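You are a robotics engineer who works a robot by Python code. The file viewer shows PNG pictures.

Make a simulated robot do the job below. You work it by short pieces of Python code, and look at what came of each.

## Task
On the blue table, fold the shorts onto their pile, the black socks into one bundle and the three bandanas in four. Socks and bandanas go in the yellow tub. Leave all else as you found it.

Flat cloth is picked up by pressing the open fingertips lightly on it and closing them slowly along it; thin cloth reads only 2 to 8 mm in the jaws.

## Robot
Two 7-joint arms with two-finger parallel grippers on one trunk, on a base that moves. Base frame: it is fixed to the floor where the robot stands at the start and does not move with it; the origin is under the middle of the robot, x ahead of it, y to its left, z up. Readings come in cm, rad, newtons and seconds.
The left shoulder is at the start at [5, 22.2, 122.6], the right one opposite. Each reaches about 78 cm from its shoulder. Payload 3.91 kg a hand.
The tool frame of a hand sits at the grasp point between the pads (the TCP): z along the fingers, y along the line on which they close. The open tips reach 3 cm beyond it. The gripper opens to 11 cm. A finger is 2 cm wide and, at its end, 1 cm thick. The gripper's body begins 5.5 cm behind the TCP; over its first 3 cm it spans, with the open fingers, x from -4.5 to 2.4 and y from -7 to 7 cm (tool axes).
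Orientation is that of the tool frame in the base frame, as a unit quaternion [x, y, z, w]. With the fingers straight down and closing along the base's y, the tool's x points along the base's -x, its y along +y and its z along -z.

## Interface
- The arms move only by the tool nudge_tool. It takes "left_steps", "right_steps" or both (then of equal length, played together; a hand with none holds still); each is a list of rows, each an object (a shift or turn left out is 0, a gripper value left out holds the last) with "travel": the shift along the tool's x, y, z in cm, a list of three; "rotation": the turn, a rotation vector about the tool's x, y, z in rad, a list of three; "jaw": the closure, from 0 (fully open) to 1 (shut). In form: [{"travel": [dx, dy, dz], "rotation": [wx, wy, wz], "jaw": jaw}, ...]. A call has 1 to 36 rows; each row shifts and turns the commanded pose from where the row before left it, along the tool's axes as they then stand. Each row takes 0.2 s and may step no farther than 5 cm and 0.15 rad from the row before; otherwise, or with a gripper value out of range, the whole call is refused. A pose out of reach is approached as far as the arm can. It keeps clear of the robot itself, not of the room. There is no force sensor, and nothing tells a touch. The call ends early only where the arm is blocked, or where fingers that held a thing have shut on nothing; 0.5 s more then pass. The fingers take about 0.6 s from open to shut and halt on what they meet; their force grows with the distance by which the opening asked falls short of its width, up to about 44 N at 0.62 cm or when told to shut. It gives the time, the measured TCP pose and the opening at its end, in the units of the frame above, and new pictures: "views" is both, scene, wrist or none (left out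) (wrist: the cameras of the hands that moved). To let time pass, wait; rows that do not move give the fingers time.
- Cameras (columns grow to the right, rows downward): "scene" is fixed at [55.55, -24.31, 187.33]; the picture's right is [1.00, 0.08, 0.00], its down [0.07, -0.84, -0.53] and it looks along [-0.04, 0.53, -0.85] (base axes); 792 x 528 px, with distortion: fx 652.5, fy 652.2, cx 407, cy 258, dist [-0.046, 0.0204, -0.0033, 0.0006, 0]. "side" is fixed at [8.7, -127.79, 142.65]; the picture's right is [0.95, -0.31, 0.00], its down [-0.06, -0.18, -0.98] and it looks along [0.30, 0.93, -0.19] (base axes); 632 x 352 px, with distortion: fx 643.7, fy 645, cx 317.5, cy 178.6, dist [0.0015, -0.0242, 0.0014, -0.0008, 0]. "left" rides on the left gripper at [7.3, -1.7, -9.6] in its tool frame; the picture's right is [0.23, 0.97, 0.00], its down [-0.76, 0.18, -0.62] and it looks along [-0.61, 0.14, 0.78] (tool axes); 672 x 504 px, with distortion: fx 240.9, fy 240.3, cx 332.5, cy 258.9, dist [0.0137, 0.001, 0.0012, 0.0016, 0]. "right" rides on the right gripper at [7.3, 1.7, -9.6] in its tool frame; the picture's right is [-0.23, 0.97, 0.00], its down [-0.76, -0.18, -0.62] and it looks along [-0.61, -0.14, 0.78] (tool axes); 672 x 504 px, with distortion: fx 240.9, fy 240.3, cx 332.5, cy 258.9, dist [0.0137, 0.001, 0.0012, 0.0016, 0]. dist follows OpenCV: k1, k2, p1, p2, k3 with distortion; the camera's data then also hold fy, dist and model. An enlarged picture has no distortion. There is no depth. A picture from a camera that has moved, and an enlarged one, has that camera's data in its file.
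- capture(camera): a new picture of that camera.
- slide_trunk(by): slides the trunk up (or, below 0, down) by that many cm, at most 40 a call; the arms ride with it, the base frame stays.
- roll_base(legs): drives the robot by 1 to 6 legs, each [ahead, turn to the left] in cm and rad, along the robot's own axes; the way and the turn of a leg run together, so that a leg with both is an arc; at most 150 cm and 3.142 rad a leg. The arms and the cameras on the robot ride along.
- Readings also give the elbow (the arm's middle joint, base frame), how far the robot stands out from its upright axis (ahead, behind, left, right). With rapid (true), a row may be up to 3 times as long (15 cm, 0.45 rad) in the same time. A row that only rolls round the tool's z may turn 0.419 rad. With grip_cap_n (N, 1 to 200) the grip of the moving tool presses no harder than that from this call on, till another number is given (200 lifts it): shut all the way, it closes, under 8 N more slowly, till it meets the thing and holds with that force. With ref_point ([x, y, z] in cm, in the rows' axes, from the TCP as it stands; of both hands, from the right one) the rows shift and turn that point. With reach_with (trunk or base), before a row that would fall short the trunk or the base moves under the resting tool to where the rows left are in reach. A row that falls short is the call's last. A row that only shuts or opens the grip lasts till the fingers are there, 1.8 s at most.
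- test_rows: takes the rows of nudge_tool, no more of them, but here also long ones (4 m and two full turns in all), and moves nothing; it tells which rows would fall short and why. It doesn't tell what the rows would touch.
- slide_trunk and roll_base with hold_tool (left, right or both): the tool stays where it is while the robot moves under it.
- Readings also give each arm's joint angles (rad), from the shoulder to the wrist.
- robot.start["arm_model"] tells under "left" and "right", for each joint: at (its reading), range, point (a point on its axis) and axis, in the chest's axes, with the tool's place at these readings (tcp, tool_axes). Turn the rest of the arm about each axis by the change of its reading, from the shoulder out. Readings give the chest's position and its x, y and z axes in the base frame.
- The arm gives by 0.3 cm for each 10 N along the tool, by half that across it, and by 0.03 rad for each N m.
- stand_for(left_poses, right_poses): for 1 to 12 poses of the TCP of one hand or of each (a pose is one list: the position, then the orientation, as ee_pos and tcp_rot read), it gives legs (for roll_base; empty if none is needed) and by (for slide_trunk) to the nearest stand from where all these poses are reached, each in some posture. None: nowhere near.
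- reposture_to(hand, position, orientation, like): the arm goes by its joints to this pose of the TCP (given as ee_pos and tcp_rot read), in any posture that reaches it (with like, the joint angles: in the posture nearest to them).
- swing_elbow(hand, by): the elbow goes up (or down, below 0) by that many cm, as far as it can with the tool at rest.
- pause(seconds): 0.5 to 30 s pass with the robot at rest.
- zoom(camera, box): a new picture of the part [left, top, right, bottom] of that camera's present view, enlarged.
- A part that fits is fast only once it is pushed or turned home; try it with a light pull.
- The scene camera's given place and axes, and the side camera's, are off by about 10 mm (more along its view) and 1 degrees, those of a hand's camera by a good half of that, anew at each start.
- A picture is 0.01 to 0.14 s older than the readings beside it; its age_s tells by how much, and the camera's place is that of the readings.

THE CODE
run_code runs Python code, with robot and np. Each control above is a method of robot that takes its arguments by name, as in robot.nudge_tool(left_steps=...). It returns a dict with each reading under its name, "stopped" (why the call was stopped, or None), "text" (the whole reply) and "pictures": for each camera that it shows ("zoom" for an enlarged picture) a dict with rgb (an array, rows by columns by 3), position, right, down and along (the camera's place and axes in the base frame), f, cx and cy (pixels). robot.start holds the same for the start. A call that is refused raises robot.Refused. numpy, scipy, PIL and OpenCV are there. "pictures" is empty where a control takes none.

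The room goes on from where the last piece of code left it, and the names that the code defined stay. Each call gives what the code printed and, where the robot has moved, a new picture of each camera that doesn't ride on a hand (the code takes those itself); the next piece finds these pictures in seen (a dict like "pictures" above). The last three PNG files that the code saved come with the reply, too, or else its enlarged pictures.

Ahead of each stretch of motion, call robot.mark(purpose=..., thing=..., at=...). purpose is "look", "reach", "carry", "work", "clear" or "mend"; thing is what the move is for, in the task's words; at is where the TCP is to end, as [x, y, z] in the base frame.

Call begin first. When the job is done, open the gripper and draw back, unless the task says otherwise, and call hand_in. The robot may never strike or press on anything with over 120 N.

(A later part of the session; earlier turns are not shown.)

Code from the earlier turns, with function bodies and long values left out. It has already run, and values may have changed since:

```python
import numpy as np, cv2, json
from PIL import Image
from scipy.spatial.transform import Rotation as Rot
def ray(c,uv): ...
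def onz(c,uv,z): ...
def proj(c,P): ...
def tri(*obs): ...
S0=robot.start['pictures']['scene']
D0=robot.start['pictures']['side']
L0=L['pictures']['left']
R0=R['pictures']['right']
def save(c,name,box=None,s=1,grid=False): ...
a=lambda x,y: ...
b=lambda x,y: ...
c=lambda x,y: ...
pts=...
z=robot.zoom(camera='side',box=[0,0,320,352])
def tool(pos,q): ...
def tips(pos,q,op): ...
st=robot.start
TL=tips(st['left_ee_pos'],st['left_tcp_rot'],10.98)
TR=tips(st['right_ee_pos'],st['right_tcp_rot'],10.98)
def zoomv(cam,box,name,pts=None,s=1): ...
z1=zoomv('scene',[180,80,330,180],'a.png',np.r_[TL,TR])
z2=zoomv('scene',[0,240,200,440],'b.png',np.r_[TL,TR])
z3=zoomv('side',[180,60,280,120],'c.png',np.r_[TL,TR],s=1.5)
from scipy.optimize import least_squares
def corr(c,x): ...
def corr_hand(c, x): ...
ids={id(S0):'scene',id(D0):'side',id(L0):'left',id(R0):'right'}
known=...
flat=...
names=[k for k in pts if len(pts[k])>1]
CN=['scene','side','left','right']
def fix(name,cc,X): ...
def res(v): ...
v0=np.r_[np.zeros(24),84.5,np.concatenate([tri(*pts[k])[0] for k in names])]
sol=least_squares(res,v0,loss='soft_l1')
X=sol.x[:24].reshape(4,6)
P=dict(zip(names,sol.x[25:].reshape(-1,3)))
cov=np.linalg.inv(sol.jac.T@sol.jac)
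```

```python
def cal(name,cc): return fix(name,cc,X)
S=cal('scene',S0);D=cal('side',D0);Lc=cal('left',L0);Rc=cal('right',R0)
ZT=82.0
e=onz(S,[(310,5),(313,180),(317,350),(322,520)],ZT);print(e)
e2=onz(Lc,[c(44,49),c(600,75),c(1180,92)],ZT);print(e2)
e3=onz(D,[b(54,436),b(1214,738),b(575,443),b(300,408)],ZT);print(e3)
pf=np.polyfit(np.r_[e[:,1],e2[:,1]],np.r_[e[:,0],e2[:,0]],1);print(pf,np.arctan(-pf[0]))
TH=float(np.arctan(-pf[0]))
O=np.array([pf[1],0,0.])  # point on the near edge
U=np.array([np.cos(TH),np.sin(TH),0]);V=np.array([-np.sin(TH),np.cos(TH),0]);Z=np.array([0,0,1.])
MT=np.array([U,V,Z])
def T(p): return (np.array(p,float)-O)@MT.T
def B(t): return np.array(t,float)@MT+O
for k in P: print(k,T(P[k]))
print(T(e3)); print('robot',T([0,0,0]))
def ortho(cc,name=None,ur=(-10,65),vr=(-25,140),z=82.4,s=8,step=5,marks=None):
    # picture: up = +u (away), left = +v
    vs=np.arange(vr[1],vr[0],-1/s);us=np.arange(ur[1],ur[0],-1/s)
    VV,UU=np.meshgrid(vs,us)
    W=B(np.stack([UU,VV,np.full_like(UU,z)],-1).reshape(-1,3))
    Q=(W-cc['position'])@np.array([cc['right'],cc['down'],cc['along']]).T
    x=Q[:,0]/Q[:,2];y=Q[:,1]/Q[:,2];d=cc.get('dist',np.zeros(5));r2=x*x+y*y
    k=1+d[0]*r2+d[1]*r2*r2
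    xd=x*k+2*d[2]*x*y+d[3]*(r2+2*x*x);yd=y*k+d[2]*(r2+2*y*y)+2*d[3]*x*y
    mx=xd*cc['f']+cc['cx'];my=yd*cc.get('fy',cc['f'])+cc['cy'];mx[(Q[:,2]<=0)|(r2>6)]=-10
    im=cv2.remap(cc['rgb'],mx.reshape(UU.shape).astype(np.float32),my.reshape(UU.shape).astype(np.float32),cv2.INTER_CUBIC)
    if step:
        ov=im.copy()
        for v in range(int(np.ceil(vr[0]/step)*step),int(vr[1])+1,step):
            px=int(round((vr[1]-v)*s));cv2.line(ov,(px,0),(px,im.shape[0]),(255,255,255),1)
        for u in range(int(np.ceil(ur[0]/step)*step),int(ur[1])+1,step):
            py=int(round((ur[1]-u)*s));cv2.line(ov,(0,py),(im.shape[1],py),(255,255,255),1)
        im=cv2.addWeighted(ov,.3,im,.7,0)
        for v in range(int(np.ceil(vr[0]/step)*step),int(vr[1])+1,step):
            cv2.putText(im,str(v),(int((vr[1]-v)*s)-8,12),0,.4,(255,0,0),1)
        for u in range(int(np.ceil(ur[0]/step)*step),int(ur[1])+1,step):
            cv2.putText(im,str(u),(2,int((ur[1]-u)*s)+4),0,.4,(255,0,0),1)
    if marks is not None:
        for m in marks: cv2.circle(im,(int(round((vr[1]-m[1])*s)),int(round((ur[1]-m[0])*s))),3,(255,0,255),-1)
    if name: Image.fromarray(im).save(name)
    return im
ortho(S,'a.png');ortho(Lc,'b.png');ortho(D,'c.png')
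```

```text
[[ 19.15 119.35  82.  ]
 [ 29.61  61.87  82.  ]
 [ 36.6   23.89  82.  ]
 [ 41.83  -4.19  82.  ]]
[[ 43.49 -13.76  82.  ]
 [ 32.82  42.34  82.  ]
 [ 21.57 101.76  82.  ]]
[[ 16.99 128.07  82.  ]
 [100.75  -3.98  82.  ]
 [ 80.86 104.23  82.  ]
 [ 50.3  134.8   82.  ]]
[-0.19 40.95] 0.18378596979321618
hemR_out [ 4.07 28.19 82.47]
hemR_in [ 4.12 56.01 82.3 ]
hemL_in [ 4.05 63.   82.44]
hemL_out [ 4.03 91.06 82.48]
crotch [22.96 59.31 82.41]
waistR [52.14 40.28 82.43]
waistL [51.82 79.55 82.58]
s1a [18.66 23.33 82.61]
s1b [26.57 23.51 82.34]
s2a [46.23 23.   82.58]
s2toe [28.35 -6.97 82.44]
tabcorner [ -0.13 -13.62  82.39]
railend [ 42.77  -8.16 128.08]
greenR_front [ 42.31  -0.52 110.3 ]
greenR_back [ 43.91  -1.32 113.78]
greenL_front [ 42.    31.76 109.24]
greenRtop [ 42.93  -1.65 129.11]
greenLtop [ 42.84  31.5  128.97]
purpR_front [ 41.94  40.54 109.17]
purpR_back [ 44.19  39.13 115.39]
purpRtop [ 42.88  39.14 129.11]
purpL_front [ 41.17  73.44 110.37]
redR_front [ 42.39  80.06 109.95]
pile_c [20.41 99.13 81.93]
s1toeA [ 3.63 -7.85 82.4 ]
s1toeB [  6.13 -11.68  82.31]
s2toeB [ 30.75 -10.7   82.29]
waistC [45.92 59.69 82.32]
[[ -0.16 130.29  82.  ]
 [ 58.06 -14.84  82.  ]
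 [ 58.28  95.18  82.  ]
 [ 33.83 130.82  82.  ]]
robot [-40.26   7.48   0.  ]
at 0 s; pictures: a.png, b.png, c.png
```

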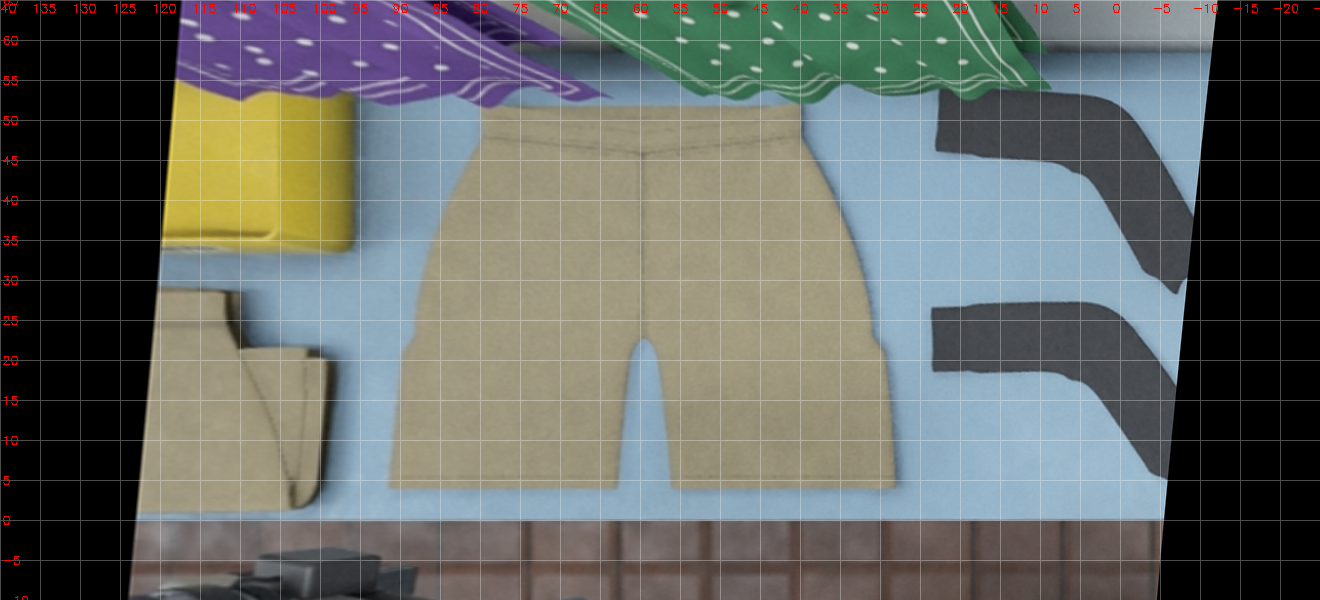

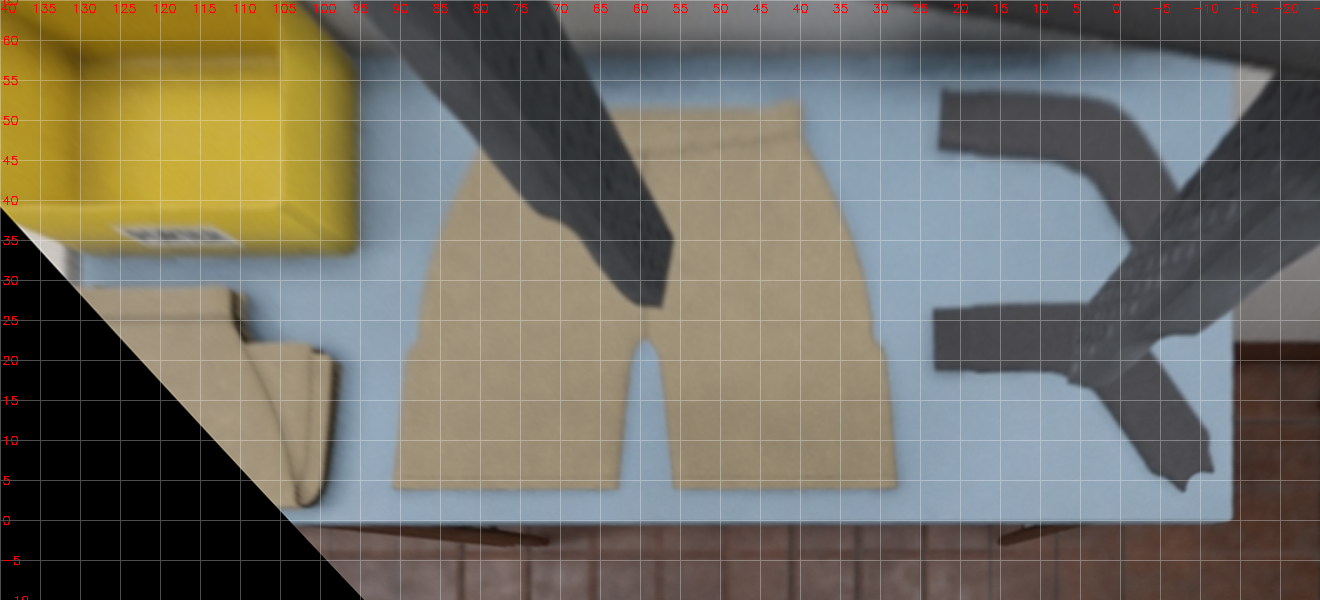

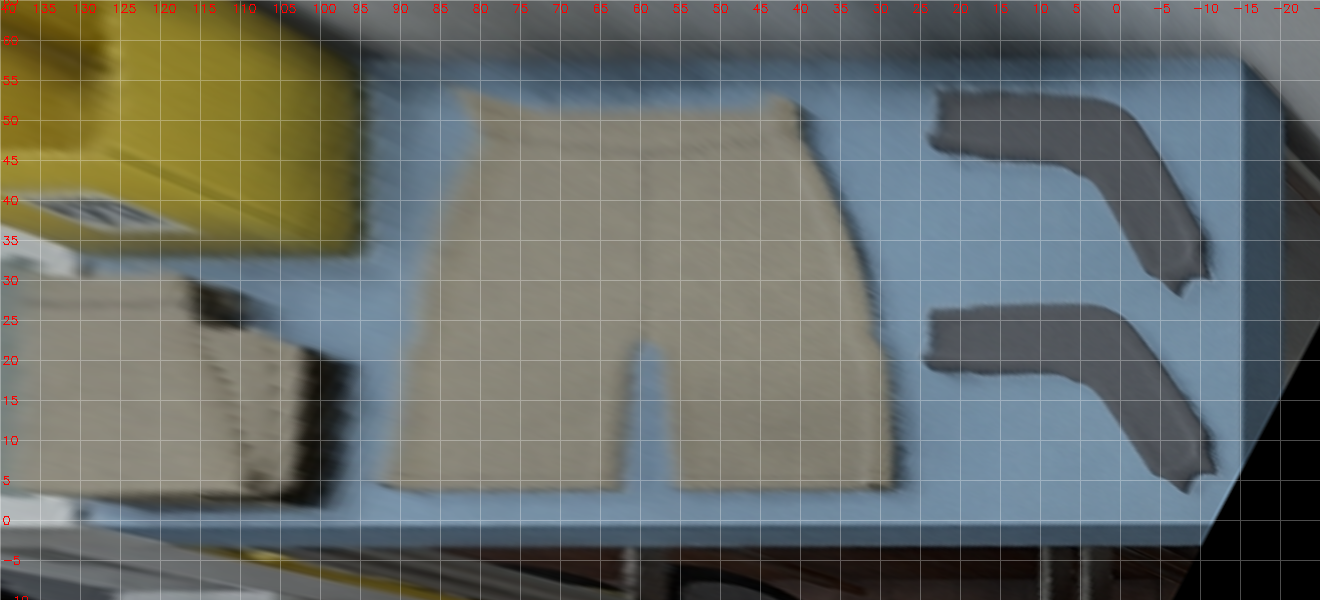

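```python
print('pelvis FL',tri((S,(92,362)),(D,(106,285))))
print('knee L',tri((S,(205,455)),(Rc,(368,12))))
for zz in (80,85,88,90):
    print(zz,onz(D,[(104,322),(14,325),(30,287),(106,283)],zz).round(1).tolist(),onz(S,[(97,365),(85,410),(55,495),(60,352)],zz).round(1).tolist())
print('leg feet',T(onz(Lc,[c(325,40),c(890,65)],0)),T(onz(Rc,[(330,133)],0)))
# tub
print('tub near-right top',T(tri((S,a(326,68)),(D,b(395,402)),(Lc,c(945,381)))[0]))
print('tub far-right top',T(tri((D,b(565,379)),(Lc,c(866,491)))[0]))
print('tub far-left top',T(tri((D,b(455,339)),(Lc,c(1068,496)))[0]))
print('tub near-left top',T(onz(D,[b(300,356)],90)))
zb=robot.zoom(camera='side',box=[130,170,250,240])['pictures']['zoom'];zb=cal('side',zb)
za=cal('scene',robot.zoom(camera='scene',box=[300,0,450,100])['pictures']['zoom'])
zc=cal('left',robot.zoom(camera='left',box=[540,120,672,270])['pictures']['zoom'])
for n,o in {'waistR top':[(za,(647,110)),(zb,(735/1.5,250/1.5)),(zc,(603/1.5,630/1.5))],'foldR top':[(za,(88,257)),(zb,(270/1.5,337/1.5)),(zc,(858/1.5,103/1.5))],'hem top':[(za,(525,260)),(zb,(673/1.5,307/1.5)),(zc,(506/1.5,515/1.5))],'waistL top':[(zb,(615/1.5,172/1.5)),(zc,(940/1.5,640/1.5))]}.items():
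    p,e=tri(*o);print(n,T(p),np.round(e,2))
print('foldL',T(onz(zb,[(127/1.5,215/1.5)],85.3)))
zoomv('side',[200,230,320,300],'a.png',s=1.5);zoomv('side',[290,270,400,350],'b.png',s=1.5);zoomv('side',[340,80,470,200],'c.png',s=1.5)
```

```text
pelvis FL (array([ 4.9 , 13.36, 92.37]), [1.0523981837509848, 1.0523981837509877])
knee L (array([11.17, 11.94, 50.49]), [0.25897152898783204, 0.2589715289878287])
80 [[4.6, 21.2, 80.0], [-15.0, 25.7, 80.0], [-14.2, 50.6, 80.0], [5.1, 47.6, 80.0]] [[-2.1, 18.2, 80.0], [-1.3, 9.9, 80.0], [-1.3, -4.3, 80.0], [-9.6, 20.0, 80.0]]
85 [[5.0, 9.3, 85.0], [-13.1, 13.4, 85.0], [-12.3, 36.3, 85.0], [5.4, 33.6, 85.0]] [[0.6, 16.2, 85.0], [1.4, 8.4, 85.0], [1.4, -5.2, 85.0], [-6.5, 17.9, 85.0]]
88 [[5.2, 2.1, 88.0], [-12.0, 6.0, 88.0], [-11.2, 27.7, 88.0], [5.5, 25.2, 88.0]] [[2.3, 15.1, 88.0], [3.0, 7.4, 88.0], [3.0, -5.7, 88.0], [-4.7, 16.7, 88.0]]
90 [[5.3, -2.6, 90.0], [-11.2, 1.1, 90.0], [-10.5, 22.0, 90.0], [5.7, 19.5, 90.0]] [[3.4, 14.3, 90.0], [4.1, 6.8, 90.0], [4.1, -6.1, 90.0], [-3.4, 15.9, 90.0]]
leg feet [[  6.22 -10.94   0.  ]
 [  6.36 128.28   0.  ]] [[ 5.38 -9.59  0.  ]]
tub near-right top [33.33 95.14 90.2 ]
tub far-right top [57.08 95.51 90.56]
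tub far-left top [ 56.84 128.97  90.12]
tub near-left top [[ 32.94 127.73  90.  ]]
waistR top [ 28.3  109.77  83.94] [0.07 0.05 0.1 ]
foldR top [  1.72 100.33  84.72] [0.17 0.13 0.21]
hem top [21.45 99.55 83.99] [0.05 0.1  0.05]
waistL top [ 28.28 128.76  84.16] [0.16 0.16]
foldL [[  1.4  125.91  85.3 ]]
at 0 s; pictures: a.png, b.png, c.png
```

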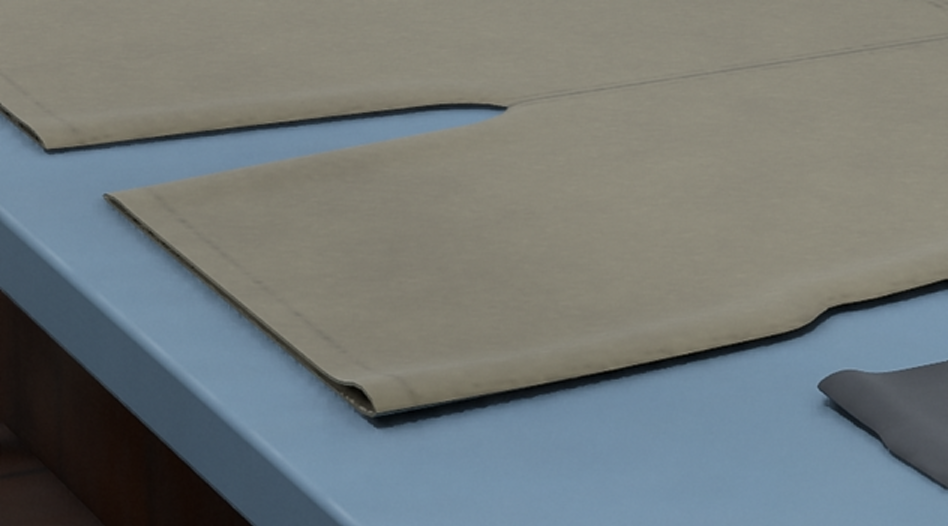

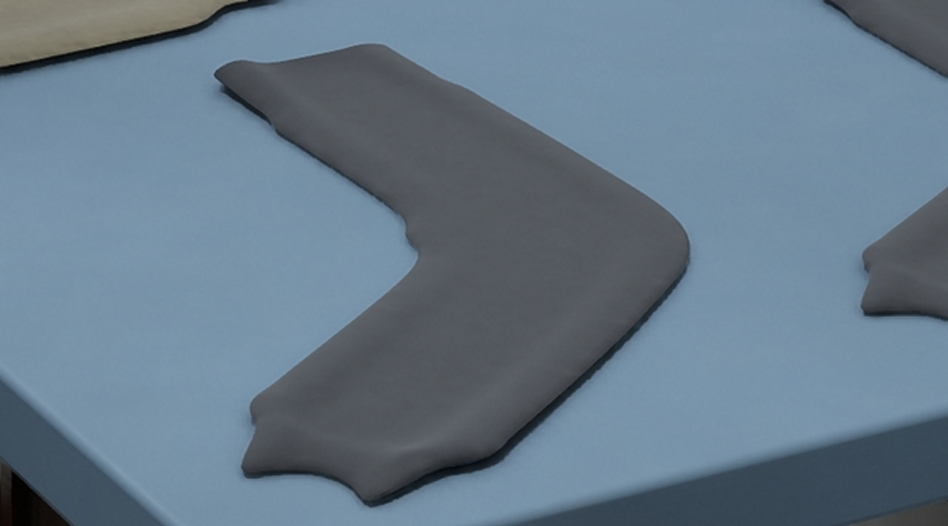

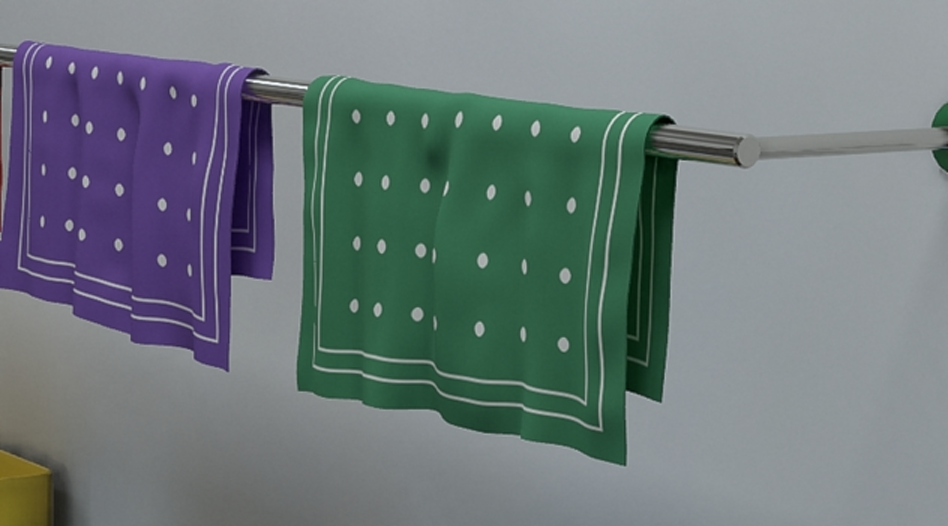

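```python
AM=robot.start['arm_model']
def rotm(ax,a):
    x,y,z=ax;c_,s_=np.cos(a),np.sin(a);K=np.array([[0,-z,y],[z,0,-x],[-y,x,0]])
    return np.eye(3)+s_*K+(1-c_)*K@K
MD={}
for h in('left','right'):
    m=AM[h];ax=np.array(m['axis']);ax/=np.linalg.norm(ax,axis=1,keepdims=True)
    MD[h]=dict(at=np.array(m['at']),rng=np.array(m['range']),pt=np.array(m['point']),ax=ax,tcp=np.array(m['tcp']),R=Rot.from_matrix(np.array(m['tool_axes']).T).as_matrix())
def fk(h,q):
    m=MD[h];R=np.eye(3);t=np.zeros(3);ps=[];axs=[]
    for i in range(7):
        p=R@m['pt'][i]+t;a_=R@m['ax'][i];ps.append(p);axs.append(a_)
        Ri=rotm(a_,q[i]-m['at'][i]);R=Ri@R;t=Ri@(t-p)+p
    return R@m['tcp']+t,R@m['R'],np.array(ps),np.array(axs)
def ik(h,p,R,q0,it=60,null=0.3,qpref=None):
    q=np.array(q0,float);rng=MD[h]['rng'];mid=rng.mean(1);half=(rng[:,1]-rng[:,0])/2
    for k in range(it):
        tp,tR,ps,axs=fk(h,q)
        e=np.r_[(p-tp)/30,Rot.from_matrix(R@tR.T).as_rotvec()]
        J=np.vstack([np.cross(axs,tp-ps).T/30,axs.T])
        if np.abs(e).max()<2e-4 and k>6: break
        Ji=J.T@np.linalg.inv(J@J.T+1e-3*np.eye(6))
        g=-((q-mid)/half)**5/half
        if qpref is not None: g=g+0.1*(qpref-q)
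        N=np.eye(7)-np.linalg.pinv(J)@J
        dq=Ji@e+null*N@g*(1 if k<it-15 else 0)
        dq*=min(1,0.3/max(1e-9,np.abs(dq).max()))
        q=np.clip(q+dq,rng[:,0]+.02,rng[:,1]-.02)
    tp,tR,ps,axs=fk(h,q)
    return q,np.linalg.norm(p-tp),np.linalg.norm(Rot.from_matrix(R@tR.T).as_rotvec()),ps
# orientation in the table frame: yaw about vertical, tilt (fingers lean to the hand's "forward"), side lean; yaw 0: closing along v, camera on the robot's side
R00=np.diag([-1.,1,-1])
def ori(yaw=0,tilt=0,lean=0):
    return Rot.from_euler('z',yaw,degrees=True).as_matrix()@Rot.from_euler('x',lean,degrees=True).as_matrix()@Rot.from_euler('y',-tilt,degrees=True).as_matrix()@R00
def to_chest(stand,p,R):
    u,v,hd,z=stand;Rz=Rot.from_euler('z',hd,degrees=True).as_matrix()
    return Rz.T@(np.array(p,float)-[u,v,z]),Rz.T@R
def from_chest(stand,p):
    u,v,hd,z=stand;Rz=Rot.from_euler('z',hd,degrees=True).as_matrix()
    return np.array(p)@Rz.T+[u,v,z]
def margin(h,q): 
    rng=MD[h]['rng'];return np.minimum(q-rng[:,0],rng[:,1]-q)
print(ori(0,30)[:,2],ori(0,0,20)[:,2])
for h in('left','right'):
    p,R,ps,axs=fk(h,np.zeros(7));print(h,p,R,ps,axs,sep='\n')
```

```text
[ 0.5   0.   -0.87] [ 0.    0.34 -0.94]
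left
[  5.    22.23 -77.56]
[[-1. -0.  0.]
 [-0.  1. -0.]
 [-0. -0. -1.]]
[[  5.    15.78   0.  ]
 [  5.    22.22   0.  ]
 [  5.    22.21  -8.93]
 [  7.    22.21 -29.76]
 [  5.    22.22 -38.97]
 [  5.    22.22 -58.56]
 [  5.    22.22 -64.06]]
[[ 0. -1.  0.]
 [ 1.  0.  0.]
 [-0.  0.  1.]
 [-0. -1.  0.]
 [-0.  0.  1.]
 [ 0. -1.  0.]
 [-0.  0.  1.]]
right
[  5.   -22.21 -77.56]
[[-1. -0.  0.]
 [-0.  1.  0.]
 [-0.  0. -1.]]
[[  5.   -15.78   0.  ]
 [  5.   -22.22   0.  ]
 [  5.01 -22.22  -8.93]
 [  7.   -22.22 -29.76]
 [  5.   -22.22 -38.98]
 [  4.99 -22.21 -58.56]
 [  5.   -22.21 -64.06]]
[[ 0. -1.  0.]
 [-1.  0.  0.]
 [-0.  0. -1.]
 [-0. -1. -0.]
 [ 0.  0. -1.]
 [-0. -1. -0.]
 [ 0.  0. -1.]]
at 0 s; pictures: none, as the robot has not moved
```

```python
from scipy.spatial.transform import Slerp
def sim(h,q,keys,n=8,verbose=True,null=0.1):
    # keys: list of (stand,p,R) in the table frame
    out=[]
    for (s0,p0,R0_),(s1,p1,R1_) in zip(keys[:-1],keys[1:]):
        sl=Slerp([0,1],Rot.from_matrix([R0_,R1_]));worst=0;mm=9
        for t in np.linspace(0,1,n+1)[1:]:
            s=np.array(s0)*(1-t)+np.array(s1)*t;p=np.array(p0)*(1-t)+np.array(p1)*t
            pc,Rc_=to_chest(s,p,sl(t).as_matrix())
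            q,e1,e2,ps=ik(h,pc,Rc_,q,it=30,null=null);worst=max(worst,e1+30*e2);mm=min(mm,margin(h,q).min())
        if verbose: print(h[0],np.round(p1,1),'q',q,'err %.2f marg %.2f'%(worst,mm),'elb',from_chest(s,ps[3]).round(0),'wr',from_chest(s,ps[5]).round(0),'ext %.1f'%np.linalg.norm(ps[5]-ps[1]))
        out.append(q)
    return out
sA=(-18,52,50,116);sB=(-18,52,0,116);sC=(-18,52,25,116)
def startkey(h,s):
    p,R,_,_=fk(h,MD[h]['at']);Rz=Rot.from_euler('z',s[2],degrees=True).as_matrix()
    return (s,from_chest(s,p),Rz@R)
kl=[startkey('left',sA),(sA,(6.5,88,95),ori(0,0)),(sA,(6.5,88,85),ori(0,0)),(sA,(7.5,62,106),ori(0,10)),(sB,(7.5,62,106),ori(0,10)),(sB,(6.5,35,86),ori(0,0)),(sB,(24,57,95),ori(-90)),(sB,(24,57,85),ori(-90)),(sB,(20,57,119),ori(-90))]
kr=[startkey('right',sA),(sA,(40,70,95),ori(0,45)),(sA,(49.7,77,85),ori(0,40)),(sA,(49,61,95),ori(0,55)),(sB,(49,61,95),ori(0,55)),(sB,(49.7,45,86),ori(0,40)),(sB,(24,34,95),ori(90)),(sB,(24,34,85),ori(90)),(sB,(20,34,119),ori(90))]
print(kl[0][1],kr[0][1])
sim('left',MD['left']['at'],kl);sim('right',MD['right']['at'],kr)
print('white thing',[T(onz(Rc,[(84,29)],zz)).round(0) for zz in (0,50,85)], 'shelf foot',T(onz(Rc,[(112,96)],0)))
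```

```text
[-20.27  98.72 124.43] [  1.74  71.74 132.37]
l [ 6.5 88.  95. ] q [-1.13  2.55  1.1   1.74  1.84 -1.17  0.4 ] err 19.44 marg 0.02 elb [-28.  98. 126.] wr [ -0.  96. 119.] ext 40.8
l [ 6.5 88.  85. ] q [-1.13  2.55  0.91  1.74  1.73 -0.91  0.47] err 28.65 marg 0.02 elb [-28.  98. 126.] wr [ -2.  98. 114.] ext 40.8
l [  7.5  62.  106. ] q [-1.07  2.55  1.55  2.13  1.81 -1.23  1.28] err 38.75 marg 0.02 elb [-29.  97. 128.] wr [ -5.  81. 129.] ext 31.8
l [  7.5  62.  106. ] q [-0.88  2.53  1.37  2.48  1.92 -1.31  1.77] err 34.00 marg 0.02 elb [  7.  90. 132.] wr [  4.  62. 125.] ext 22.8
l [ 6.5 35.  86. ] q [-1.13  2.55  1.21  2.14  1.43 -1.04  2.39] err 59.30 marg 0.02 elb [ 11.  89. 126.] wr [ 16.  62. 119.] ext 31.7
l [24 57 95] q [-1.13  2.55  1.1   1.8   1.83 -1.17 -0.27] err 53.17 marg 0.02 elb [ 11.  89. 126.] wr [ 26.  66. 119.] ext 39.6
l [24 57 85] q [-1.13  2.55  0.9   1.79  1.7  -0.91 -0.19] err 26.87 marg 0.02 elb [ 11.  90. 126.] wr [ 26.  69. 114.] ext 39.7
l [ 20  57 119] q [-0.94  2.55  1.52  1.65  2.17 -1.71 -0.29] err 21.98 marg 0.02 elb [  8.  89. 131.] wr [ 22.  65. 139.] ext 42.6
r [40 70 95] q [ 1.94  0.77 -2.32  1.86 -2.2   1.37 -1.02] err 0.00 marg 0.24 elb [ 31.  45. 123.] wr [ 27.  70. 108.] ext 38.2
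r [49.7 77.  85. ] q [ 1.46  0.56 -2.01  1.05 -2.19  1.07 -1.41] err 0.00 marg 0.30 elb [ 30.  52. 112.] wr [ 37.  77. 100.] ext 52.6
r [49 61 95] q [ 1.63  1.19 -1.98  1.86 -2.65  1.36 -1.29] err 0.00 marg 0.21 elb [ 31.  34. 116.] wr [ 33.  61. 106.] ext 38.1
r [49 61 95] q [ 1.46 -0.28 -1.86  0.64 -2.4   0.9  -1.76] err 0.00 marg 0.12 elb [ 15.  40. 112.] wr [ 33.  61. 106.] ext 56.9
r [49.7 45.  86. ] q [ 1.39  0.12 -1.85  0.86 -2.17  0.79 -2.03] err 0.00 marg 0.19 elb [ 16.  28. 110.] wr [ 37.  45. 101.] ext 54.9
r [24 34 95] q [ 1.66  0.81 -1.75  1.9  -1.55  1.44 -2.98] err 19.30 marg 0.02 elb [  9.  10. 118.] wr [ 24.  34. 114.] ext 37.3
r [24 34 85] q [ 1.71  0.67 -2.17  1.82 -1.59  1.05 -2.98] err 19.24 marg 0.02 elb [ 11.  12. 118.] wr [ 24.  34. 104.] ext 39.1
r [ 20  34 119] q [ 1.75  0.67 -1.03  1.74 -1.21  1.99 -2.98] err 19.72 marg 0.02 elb [ 11.  13. 121.] wr [ 21.  34. 138.] ext 40.8
white thing [array([[-75., -93.,   0.]]), array([[-57., -61.,  50.]]), array([[-44., -38.,  85.]])] shelf foot [[ -53.53 -104.92    0.  ]]
at 0 s; pictures: none, as the robot has not moved
```

```python
qn=np.array([0.5,0.8,-0.8,1.3,0.8,-1.3,0])
def sols(h,s,p,R,N=40,seed=0):
    rs=np.random.RandomState(seed);out=[];pc,Rc_=to_chest(s,p,R);rng=MD[h]['rng']
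    for i in range(N):
        q,e1,e2,ps=ik(h,pc,Rc_,rs.uniform(rng[:,0],rng[:,1]),it=80,null=.3)
        if e1<.05 and e2<.003 and all(np.abs(q-o[0]).max()>.35 for o in out): out.append((q,from_chest(s,ps[3])))
    for q,e in sorted(out,key=lambda o:-margin(h,o[0]).min()): print(h[0],q,'marg %.2f'%margin(h,q).min(),'elb',e.round(0))
    return out
sols('left',*kl[1]);sols('right',*kr[1])
for h,k in(('left',kl),('right',kr)):
    q,e1,e2,ps=ik(h,*to_chest(*k[1]),qn,null=.1);print(h,q,e1,from_chest(sA,ps[3]));sim(h,q,k[1:])
```

```text
l [ 1.36  0.37 -1.37  1.67  1.38 -1.71  0.4 ] marg 0.30 elb [-21.  97. 110.]
l [ 1.44  0.38 -1.47  1.67 -1.69  1.63 -2.73] marg 0.27 elb [-21.  98. 112.]
l [ 1.84  0.32 -1.97  1.67 -1.34  1.24 -2.76] marg 0.25 elb [-20.  96. 123.]
r [ 1.78  0.85 -2.1   1.86  0.85 -1.48  2.03] marg 0.47 elb [ 32.  44. 119.]
r [ 1.88  0.81 -2.23  1.86 -2.24  1.41 -1.06] marg 0.34 elb [ 31.  45. 121.]
r [ 1.19  0.91 -1.35  1.86 -2.58  1.73 -1.4 ] marg 0.28 elb [ 31.  42. 109.]
r [ 0.47 -0.12  0.11  1.86  2.46  1.64 -2.65] marg 0.28 elb [ 9. 55. 91.]
r [ 0.47 -0.14  0.12  1.86 -0.69 -1.63  0.48] marg 0.26 elb [ 9. 56. 91.]
r [ 0.85  0.8  -0.89  1.86  0.32 -1.84  1.5 ] marg 0.17 elb [ 29.  42. 102.]
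r [ 0.6   0.55 -0.48  1.86 -0.01 -1.89  1.17] marg 0.12 elb [24. 44. 96.]
r [-1.07  2.49  0.62  1.86  1.02 -1.24  2.21] marg 0.08 elb [ 30.  47. 126.]
left [ 1.09  0.26 -1.02  1.67  1.1  -1.98  0.3 ] 0.00270931682094817 [-19.6   94.19 103.32]
l [ 6.5 88.  85. ] q [ 1.18  0.36 -1.46  1.59  1.21 -1.55  0.34] err 0.00 marg 0.10 elb [-21.  96. 105.] wr [  6.  88. 104.] ext 43.9
l [  7.5  62.  106. ] q [ 1.75 -0.15 -1.39  1.87  1.63 -1.59  1.17] err 0.00 marg 0.25 elb [ -8.  88. 122.] wr [  4.  62. 125.] ext 37.9
l [  7.5  62.  106. ] q [ 2.    0.63 -1.54  2.48  1.84 -1.52  1.84] err 0.00 marg 0.03 elb [ 10.  90. 127.] wr [  4.  62. 125.] ext 22.8
l [ 6.5 35.  86. ] q [ 1.45 -0.36 -1.86  1.52  1.47 -1.32  1.91] err 0.00 marg 0.04 elb [ 14.  62. 112.] wr [  7.  35. 105.] ext 45.2
l [24 57 95] q [ 1.65  0.41 -1.73  1.74  1.62 -1.43 -0.25] err 0.00 marg 0.15 elb [ 15.  84. 118.] wr [ 24.  57. 114.] ext 40.9
l [24 57 85] q [ 1.44  0.38 -1.81  1.66  1.42 -1.3  -0.25] err 0.00 marg 0.60 elb [ 15.  83. 112.] wr [ 24.  57. 104.] ext 42.5
l [ 20  57 119] q [ 2.11  0.38 -1.5   1.62  2.09 -1.8  -0.25] err 0.00 marg 0.21 elb [ 11.  84. 131.] wr [ 20.  57. 138.] ext 43.2
right [ 0.69  0.67 -0.65  1.86  0.15 -1.88  1.32] 7.325718810387e-05 [26.36 42.88 98.51]
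r [49.7 77.  85. ] q [ 0.88  0.45 -0.74  1.05  0.16 -1.36  1.25] err 0.00 marg 0.19 elb [ 25.  51. 100.] wr [ 37.  77. 100.] ext 52.6
r [49 61 95] q [ 0.54  1.04 -0.61  1.86  0.19 -1.53  1.39] err 0.00 marg 0.47 elb [ 28.  33. 103.] wr [ 33.  61. 106.] ext 38.1
r [49 61 95] q [ 1.19 -0.31 -1.1   0.64  0.08 -1.01  1.08] err 0.00 marg 0.10 elb [ 13.  40. 106.] wr [ 33.  61. 106.] ext 56.9
r [49.7 45.  86. ] q [ 1.08  0.09 -1.1   0.86  0.46 -1.    0.81] err 0.00 marg 0.17 elb [ 14.  29. 103.] wr [ 37.  45. 101.] ext 54.9
r [24 34 95] q [ 1.3   0.8  -1.3   1.9   1.41 -1.7  -0.5 ] err 0.00 marg 0.30 elb [  9.  10. 111.] wr [ 24.  34. 114.] ext 37.3
r [24 34 85] q [ 1.23  0.78 -1.54  1.82  1.29 -1.43 -0.52] err 0.00 marg 0.35 elb [  8.  10. 109.] wr [ 24.  34. 104.] ext 39.1
r [ 20  34 119] q [ 2.06  0.76 -1.44  1.78  2.04 -1.93 -0.44] err 0.00 marg 0.08 elb [  7.  11. 127.] wr [ 20.  34. 138.] ext 39.9
at 0 s; pictures: none, as the robot has not moved
```

```python
from scipy.interpolate import CubicHermiteSpline, PchipInterpolator
last=dict(robot.start);CMD={}
def meas(h,r=None):
    r=r or last
    return T(r[h+'_ee_pos']),MT@Rot.from_quat(r[h+'_tcp_rot']).as_matrix()
def stand(r=None):
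    r=r or last;x,y,hd=r['robot x, y, heading'];t=T([x,y,0])
    return (t[0],t[1],np.degrees(hd-TH),r['chest position'][2])
def sync(hs=('left','right')):
    for h in hs:
        p,R=meas(h);CMD[h]=[p,R,CMD[h][2] if h in CMD else 11.]
def yawtilt(R):
    M=R@R00.T;a_=Rot.from_matrix(M).as_euler('ZXY',degrees=True);return np.array([a_[0],-a_[2],a_[1]])
def show(r=None):
    r=r or last
    if r.get('stopped'): print('STOPPED:',r['stopped'])
    for h in('left','right'):
        p,R=meas(h,r)
        print(h,'at',p,'ytl',yawtilt(R).round(0),'open',r[h+'_opening'],'d',(p-CMD[h][0]) if h in CMD else '','q',np.array(r[h+'_joint angles']),'elb',T(r[h+'_elbow']).round(0))
    print('stand',np.round(stand(r),1),'t',r['time'],'out',r['stands out'])
def upd(r):
    global last
    last=r;return r
def path(h,keys):
    # keys: (dt,pos,R,opening); None keeps the last
    p,R,o=CMD[h];ts=[0];Ps=[np.r_[p,0,0,0]];Os=[o];R0_=R
    for dt,p1,R1,o1 in keys:
        p=p if p1 is None else np.array(p1,float);R=R if R1 is None else R1;o=o if o1 is None else o1
        ts.append(ts[-1]+dt);Ps.append(np.r_[p,Rot.from_matrix(R@R0_.T).as_rotvec()]);Os.append(o)
    ts=np.array(ts);Ps=np.array(Ps)
    d=PchipInterpolator(ts,Ps).derivative()(ts);d[0]=0;d[-1]=0
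    f=CubicHermiteSpline(ts,Ps,d);n=int(round(ts[-1]/0.2));tt=np.linspace(0,ts[-1],n+1)[1:]
    return [(y[:3],Rot.from_rotvec(y[3:]).as_matrix()@R0_,float(np.interp(t,ts,Os))) for t,y in zip(tt,f(tt))]
def rows(h,poses,start=None):
    p,R,o=start or CMD[h];out=[]
    for p1,R1,o1 in poses:
        out.append({'travel':[float(x) for x in R.T@(p1-p)],'rotation':[float(x) for x in Rot.from_matrix(R.T@R1).as_rotvec()],'jaw':float(np.clip(1-o1/11,0,1))});p,R=p1,R1
    return out
def mkposes(left,right):
    ps={h:path(h,k) for h,k in(('left',left),('right',right)) if k}
    n=max(len(v) for v in ps.values())
    for h in ps: ps[h]+= [ps[h][-1]]*(n-len(ps[h]))
    return ps
def play(ps,views='none',test=False,**kw):
    n=len(next(iter(ps.values())))
    for h in ps:
        rr=rows(h,ps[h]);mt=max(np.linalg.norm(x['travel']) for x in rr);mr=max(np.linalg.norm(x['rotation']) for x in rr)
        if test: print(h,n,'rows, max step %.1f %.3f'%(mt,mr))
        assert test or (mt<=5 and mr<=.15),(h,mt,mr)
    if test:
        k=int(np.ceil(n/36));idx=list(range(n-1,-1,-k))[::-1]
        r=robot.test_rows(**{h+'_steps':rows(h,[ps[h][i] for i in idx]) for h in ps});print(r['text']);return r
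    for i in range(0,n,36):
        r=upd(robot.nudge_tool(views=views,**{h+'_steps':rows(h,ps[h][i:i+36]) for h in ps},**kw))
        for h in ps: CMD[h]=list(ps[h][min(n,i+36)-1])
        if r['stopped']:
            print(r['text']);sync(list(ps));raise RuntimeError('stopped: '+str(r['stopped']))
    return r
def go(left=None,right=None,**kw): return play(mkposes(left,right),**kw)
def mark(purpose,thing,at): robot.mark(purpose=purpose,thing=thing,at=[float(x) for x in B(at)])
def quat(R): return [float(x) for x in Rot.from_matrix(MT.T@R).as_quat()]
def cap(n): return cal(n,robot.capture(camera=n)['pictures'][n])
def zm(n,box): return cal(n,robot.zoom(camera=n,box=[int(x) for x in box])['pictures']['zoom'])
sync();show()
sA=(-18,50,50,116)
pre={'left':((4,86,101),ori(0,0)),'right':((33,68,101),ori(0,45))}
s0=stand();s0=(s0[0],s0[1],s0[2],116)
tgt={}
for h in pre:
    pc,Rc_=to_chest(sA,*pre[h]);Rz=Rot.from_euler('z',s0[2],degrees=True).as_matrix()
    q,e1,e2,ps=ik(h,pc,Rc_,{'left':[1.4,.37,-1.37,1.67,1.38,-1.7,.4],'right':[1.2,.9,-1.35,1.86,.6,-1.7,1.7]}[h],null=.1)
    tgt[h]=(from_chest(s0,pc),Rz@Rc_,q);print(h,pc,tgt[h][0],q,e1,ps[3])
```

```text
left at [ -0.7   32.45 131.07] ytl [-11.   0.   0.] open 10.98 d [0. 0. 0.] q [-0.12  2.29  0.58  1.72  2.36 -1.78  0.5 ] elb [-23.  49. 143.]
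right at [-13.36   0.01 139.01] ytl [-11.  -0.   0.] open 10.98 d [0. 0. 0.] q [ 2.72  0.26 -1.79  1.45 -0.47  1.82 -1.93] elb [-28. -23. 149.]
stand [-40.2   7.5 -10.8 122.6] t 0.0 out [39.0, 29.0, 51.0, 34.0]
left [ 41.72   6.29 -15.  ] [  1.93   5.82 101.  ] [ 1.5   0.44 -1.35  1.77  1.54 -1.77  0.45] 0.0006347715160002806 [32.71 33.13 -1.62]
right [ 46.57 -27.5  -15.  ] [  0.35 -28.27 101.  ] [ 1.37  0.85 -1.39  2.07  0.72 -1.99  1.88] 0.0005910237179842364 [ 25.75 -43.29  -3.89]
at 0 s; pictures: none, as the robot has not moved
```

```python
pre={'left':((4,86,99),ori(0,0)),'right':((38,70,98),ori(0,45))}
for h in pre:
    pc,Rc_=to_chest(sA,*pre[h]);Rz=Rot.from_euler('z',s0[2],degrees=True).as_matrix()
    q,e1,e2,ps=ik(h,pc,Rc_,{'left':[1.5,.44,-1.5,1.7,1.5,-1.6,.4],'right':[1.6,.9,-1.9,1.86,.8,-1.55,1.9]}[h],null=.1)
    tgt[h]=(from_chest(s0,pc),Rz@Rc_,q);print(h,pc,q,ps[3])
mark('reach','shorts',(49.7,77,95))
upd(robot.slide_trunk(by=-6.6));sync();show()
for h in('right','left'):
    p,R,q=tgt[h]
    upd(robot.reposture_to(hand=h,position=[float(x) for x in B(p)],orientation=quat(R),like=[float(x) for x in q]));sync();show()
V1={n:robot.capture(camera=n)['pictures'][n] for n in('left','right')}
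save(V1['left'],'l.png');save(V1['right'],'r.png')
```

```text
left [ 41.72   6.29 -17.  ] [ 1.56  0.46 -1.5   1.78  1.58 -1.64  0.44] [32.57 33.59 -0.03]
right [ 51.32 -30.04 -18.  ] [ 1.66  0.83 -1.84  1.87  0.83 -1.65  1.95] [ 26.45 -42.89   1.39]
left at [ -0.73  32.43 124.51] ytl [-11.   0.   0.] open 10.98 d [0. 0. 0.] q [-0.12  2.29  0.58  1.72  2.36 -1.78  0.5 ] elb [-23.  49. 136.]
right at [-13.39   0.04 132.51] ytl [-11.  -0.   0.] open 10.98 d [0. 0. 0.] q [ 2.72  0.26 -1.78  1.45 -0.47  1.82 -1.93] elb [-28. -23. 143.]
stand [-40.2   7.5 -10.8 116.1] t 1.4 out [39.0, 29.0, 51.0, 34.0]
left at [ -0.7   32.45 124.45] ytl [-11.  -0.   0.] open 10.98 d [0. 0. 0.] q [-0.12  2.29  0.58  1.72  2.36 -1.78  0.5 ] elb [-23.  49. 136.]
right at [  4.54 -31.72  98.02] ytl [-61.  45.   0.] open 10.98 d [0. 0. 0.] q [ 1.6   0.85 -1.76  1.87  0.8  -1.68  1.93] elb [-23. -40. 116.]
stand [-40.2   7.5 -10.8 116. ] t 7.5 out [58.0, 29.0, 51.0, 50.0]
Traceback (most recent call last):
  File "code13", line 11, in <module>
    upd(robot.reposture_to(hand=h,position=[float(x) for x in B(p)],orientation=quat(R),like=[float(x) for x in q]));sync();show()
        ~~~~~~~~~~~~~~~~~~^^^^^^^^^^^^^^^^^^^^^^^^^^^^^^^^^^^^^^^^^^^^^^^^^^^^^^^^^^^^^^^^^^^^^^^^^^^^^^^^^^^^^^^^^
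Refused: it found no way there; nothing moved
at 7 s; pictures: scene, side
```

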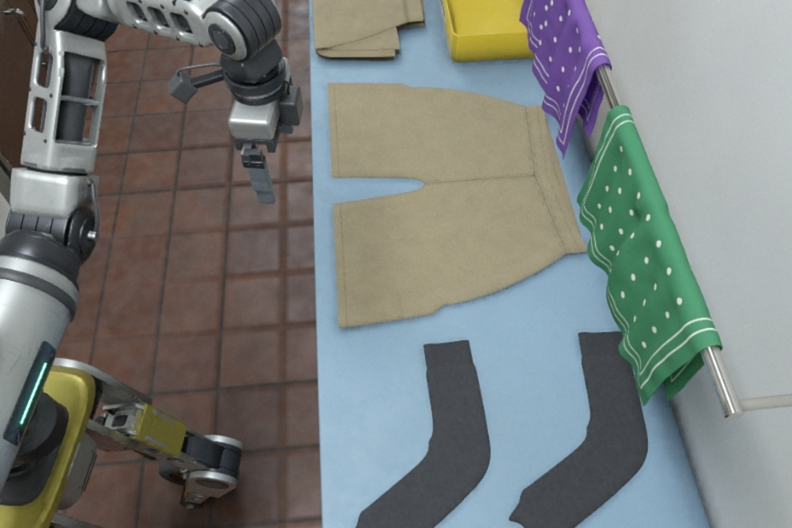

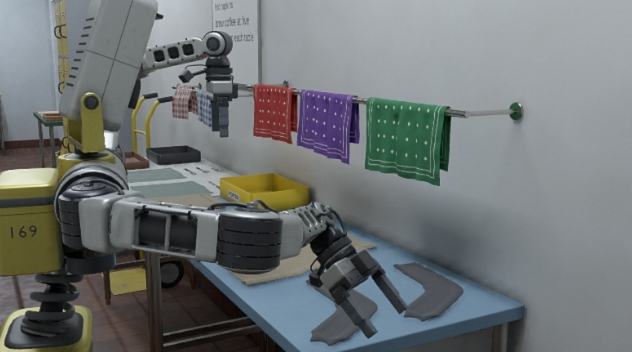

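```python
q0=np.array(last['left_joint angles'])
def dev(h,q0,q1):
    ps=np.array([fk(h,q0+(q1-q0)*t)[0] for t in np.linspace(0,1,21)]);a_,b_=ps[0],ps[-1];d=(b_-a_)/np.linalg.norm(b_-a_)
    t=np.clip((ps-a_)@d,0,np.linalg.norm(b_-a_));return np.linalg.norm(ps-a_-t[:,None]*d,axis=1).max(),min(a_[2],b_[2])-ps[:,2].min()
print(dev('left',q0,tgt['left'][2]))
Rc_=to_chest(sA,*pre['left'])[1]
for p in[(42,6,-17),(42,20,-15),(38,30,-15),(35,40,-15),(30,45,-12),(35,50,-12),(42,30,-10)]:
    for like in([1.5,.44,-1.5,1.7,1.5,-1.6,.4],[1.9,.8,-2,1.7,1.8,-1.3,.4],[1.2,1.2,-1.2,1.7,1.5,-1.6,.4]):
        q,e1,e2,ps=ik('left',np.array(p,float),Rc_,like,null=.05);print(p,q,np.round(dev('left',q0,q),1),ps[3].round(0))
```

```text
(np.float64(18.405875546682154), np.float64(0.0))
(42, 6, -17) [ 1.55  0.45 -1.49  1.76  1.57 -1.65  0.44] [18.6  0. ] [33. 33. -0.]
(42, 6, -17) [ 1.89  0.41 -1.89  1.76  1.83 -1.34  0.4 ] [16.4  0. ] [32. 32.  8.]
(42, 6, -17) [ 1.4   0.42 -1.3   1.76  1.46 -1.79  0.43] [19.6  0.8] [33. 33. -4.]
(42, 20, -15) [ 1.58  0.87 -1.45  1.9   1.62 -1.69  0.17] [16.4  0.1] [26. 44.  0.]
(42, 20, -15) [ 1.98  0.83 -1.95  1.9   1.81 -1.42  0.13] [15.2  0. ] [25. 43.  8.]
(42, 20, -15) [ 1.39  0.84 -1.21  1.9   1.53 -1.82  0.17] [16.8  0.3] [26. 43. -3.]
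(38, 30, -15) [ 1.56  1.22 -1.42  2.04  1.63 -1.7  -0.05] [13.9  0. ] [17. 50.  0.]
(38, 30, -15) [ 2.06  1.2  -2.01  2.04  1.74 -1.52 -0.07] [14.1  0. ] [17. 49.  5.]
(38, 30, -15) [ 1.34  1.2  -1.16  2.04  1.58 -1.78 -0.05] [13.7  0. ] [17. 49. -2.]
(35, 40, -15) [ 1.54  1.51 -1.4   2.    1.63 -1.7  -0.38] [11.6  0. ] [ 9. 52.  0.]
(35, 40, -15) [ 2.13  1.5  -2.02  2.    1.65 -1.66 -0.38] [13.2  0. ] [ 9. 52.  1.]
(35, 40, -15) [ 1.28  1.5  -1.13  2.    1.62 -1.72 -0.38] [10.7  0. ] [ 9. 52. -0.]
(30, 45, -12) [ 1.59  1.71 -1.34  2.02  1.68 -1.79 -0.55] [9.6 0. ] [ 3. 52.  0.]
(30, 45, -12) [ 2.25  1.72 -1.93  2.02  1.62 -1.89 -0.54] [12.4  0. ] [ 3. 52. -2.]
(30, 45, -12) [ 1.29  1.73 -1.08  2.02  1.71 -1.75 -0.56] [8.3 0. ] [ 2. 52.  2.]
(35, 50, -12) [ 1.59  1.57 -1.36  1.71  1.6  -1.8  -0.73] [10.3  0. ] [ 7. 52.  0.]
(35, 50, -12) [ 2.2   1.57 -1.97  1.71  1.6  -1.8  -0.73] [12.1  0.1] [ 7. 52.  0.]
(35, 50, -12) [ 1.32  1.57 -1.09  1.71  1.6  -1.8  -0.73] [9.3 0. ] [ 7. 52.  0.]
(42, 30, -10) [ 1.66  1.09 -1.39  1.83  1.68 -1.82 -0.11] [15.2  0.6] [20. 48.  2.]
(42, 30, -10) [ 2.11  1.07 -1.95  1.83  1.84 -1.61 -0.16] [14.8  1. ] [19. 47.  7.]
(42, 30, -10) [ 1.47  1.06 -1.14  1.83  1.61 -1.92 -0.11] [15.2  0.5] [21. 47. -1.]
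at 7 s; pictures: none, as the robot has not moved
```

```python
pc=np.array([40,22,-15.]);q,e1,e2,ps=ik('left',pc,Rc_,[1.65,.9,-1.5,1.9,1.65,-1.65,.1],null=.05);print(q,dev('left',q0,q))
s0=stand();Rz=Rot.from_euler('z',s0[2],degrees=True).as_matrix()
mark('reach','shorts',(6.5,88,95))
upd(robot.reposture_to(hand='left',position=[float(x) for x in B(from_chest(s0,pc))],orientation=quat(Rz@Rc_),like=[float(x) for x in q]));sync();show()
V1={n:robot.capture(camera=n)['pictures'][n] for n in('left','right','scene','side')};V1['r']=last
save(V1['left'],'l.png',s=1.5);save(V1['right'],'r.png',s=1.5)
```

```text
[ 1.65  0.97 -1.52  1.99  1.65 -1.65  0.16] (np.float64(15.416718308454318), np.float64(0.0))
left at [  3.18  21.58 101.03] ytl [-61.   0.  -0.] open 10.98 d [0. 0. 0.] q [ 1.59  0.96 -1.46  1.99  1.63 -1.68  0.15] elb [ -9.  48. 117.]
right at [  4.53 -31.68  97.98] ytl [-61.  45.   0.] open 10.98 d [0. 0. 0.] q [ 1.6   0.85 -1.76  1.87  0.8  -1.68  1.93] elb [-22. -40. 116.]
stand [-40.2   7.5 -10.8 116.1] t 11.8 out [58.0, 29.0, 52.0, 50.0]
at 12 s; pictures: scene, side, l.png, r.png
```

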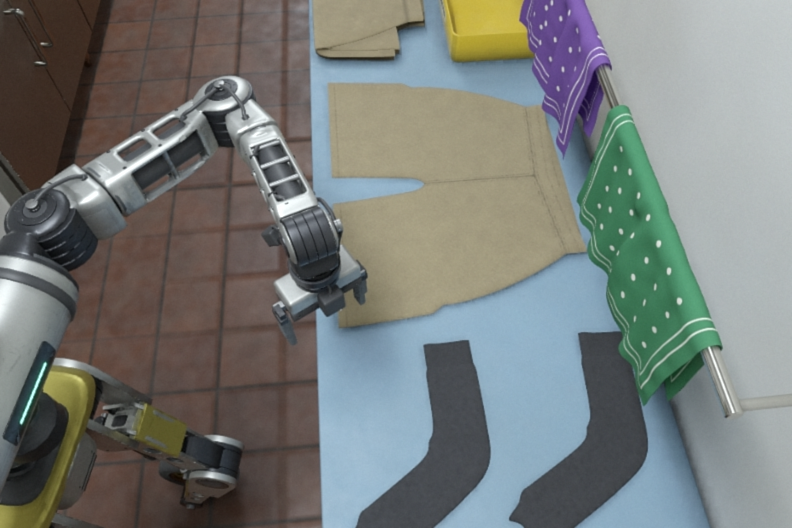

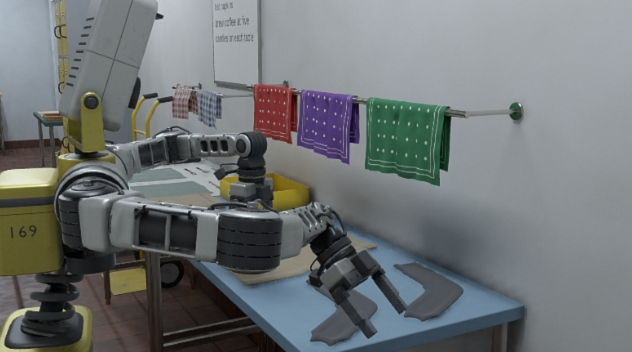

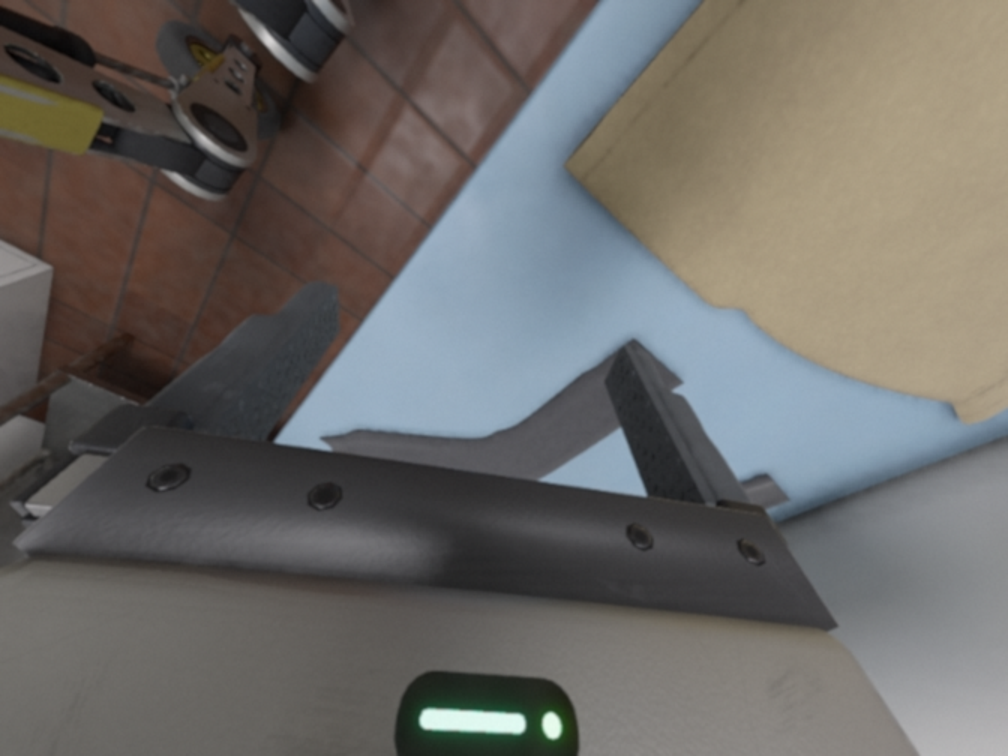

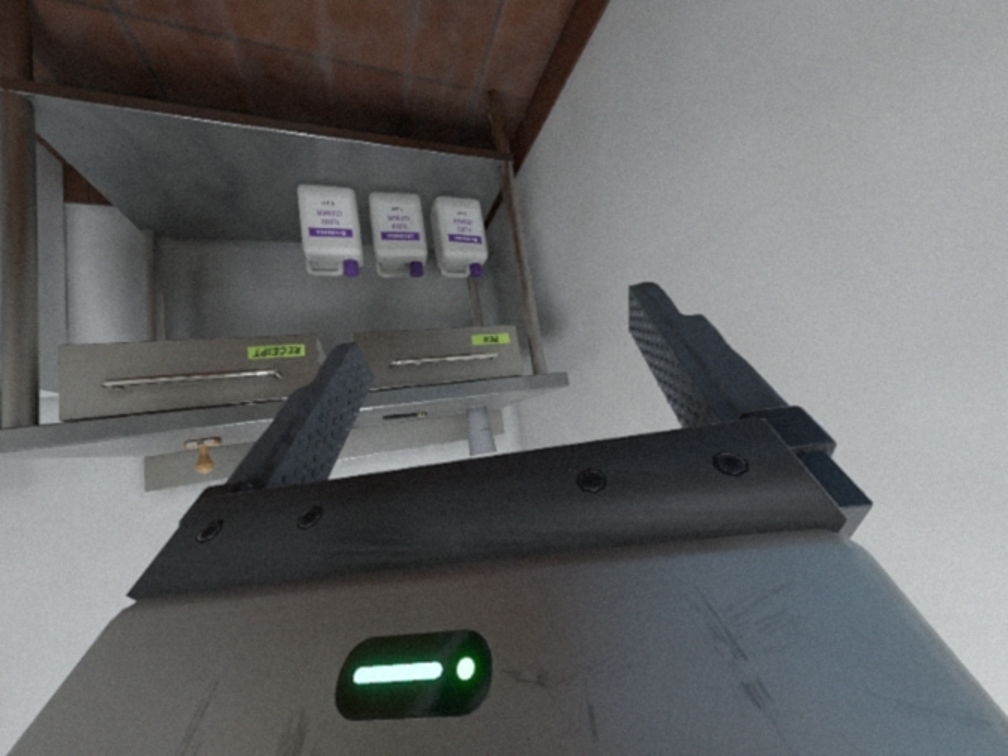

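```python
L1=V1['left'];ids[id(L1)]='left'
d15=lambda x,y:((x+.5)/1.5-.5,(y+.5)/1.5-.5)
for k,uv in{'hemR_out':(565,165),'s1b':(683,383),'s1toeA':(321,439),'waistR':(963,422)}.items():
    print(k,proj(cal('left',L1),P[k])[0]-d15(*uv),T(onz(cal('left',L1),[d15(*uv)],82.4)),T(P[k]))
    pts[k].append((L1,d15(*uv)))
TL=tips(last['left_ee_pos'],last['left_tcp_rot'],10.98);TR=tips(last['right_ee_pos'],last['right_tcp_rot'],10.98)
def zoomc(cam,box,name,pts=None,s=1):
    raw=robot.zoom(camera=cam,box=[int(x) for x in box])['pictures']['zoom'];z=cal(cam,raw)
    im=z['rgb'].copy()
    if s!=1: im=cv2.resize(im,None,fx=s,fy=s,interpolation=cv2.INTER_CUBIC)
    if pts is not None:
        for u in proj(z,pts): cv2.circle(im,(int(round((u[0]+.5)*s-.5)),int(round((u[1]+.5)*s-.5))),2,(255,0,0),-1)
    Image.fromarray(im).save(name);return raw
z4=zoomc('scene',[260,265,390,355],'a.png',np.r_[TL,TR])
z5=zoomc('side',[320,280,430,345],'b.png',np.r_[TL,TR],s=1.5)
z6=zoomc('left',[150,150,500,300],'c.png',TL,s=2)
print(TL,TR)
```

```text
hemR_out [-1.21 -2.79] [[ 4.34 28.11 82.4 ]] [ 4.07 28.19 82.47]
s1b [-0.77 -0.33] [[26.64 23.56 82.4 ]] [26.57 23.51 82.34]
s1toeA [-1.24 -0.19] [[ 3.8  -7.76 82.4 ]] [ 3.63 -7.85 82.4 ]
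waistR [ 3.71 -1.7 ] [[52.26 39.85 82.4 ]] [52.14 40.28 82.43]
[[36.54 17.52 98.04]
 [35.77 16.88 98.04]
 [35.27 19.06 98.03]
 [34.5  18.42 98.03]
 [45.01 24.52 98.03]
 [45.78 25.15 98.03]
 [43.73 26.06 98.02]
 [44.5  26.7  98.02]] [[ 48.8  -36.01  96.56]
 [ 48.03 -36.65  96.56]
 [ 47.9  -34.92  95.14]
 [ 47.13 -35.56  95.14]
 [ 57.23 -28.98  96.58]
 [ 58.   -28.34  96.59]
 [ 56.33 -27.89  95.17]
 [ 57.1  -27.25  95.17]]
at 12 s; pictures: a.png, b.png, c.png
```

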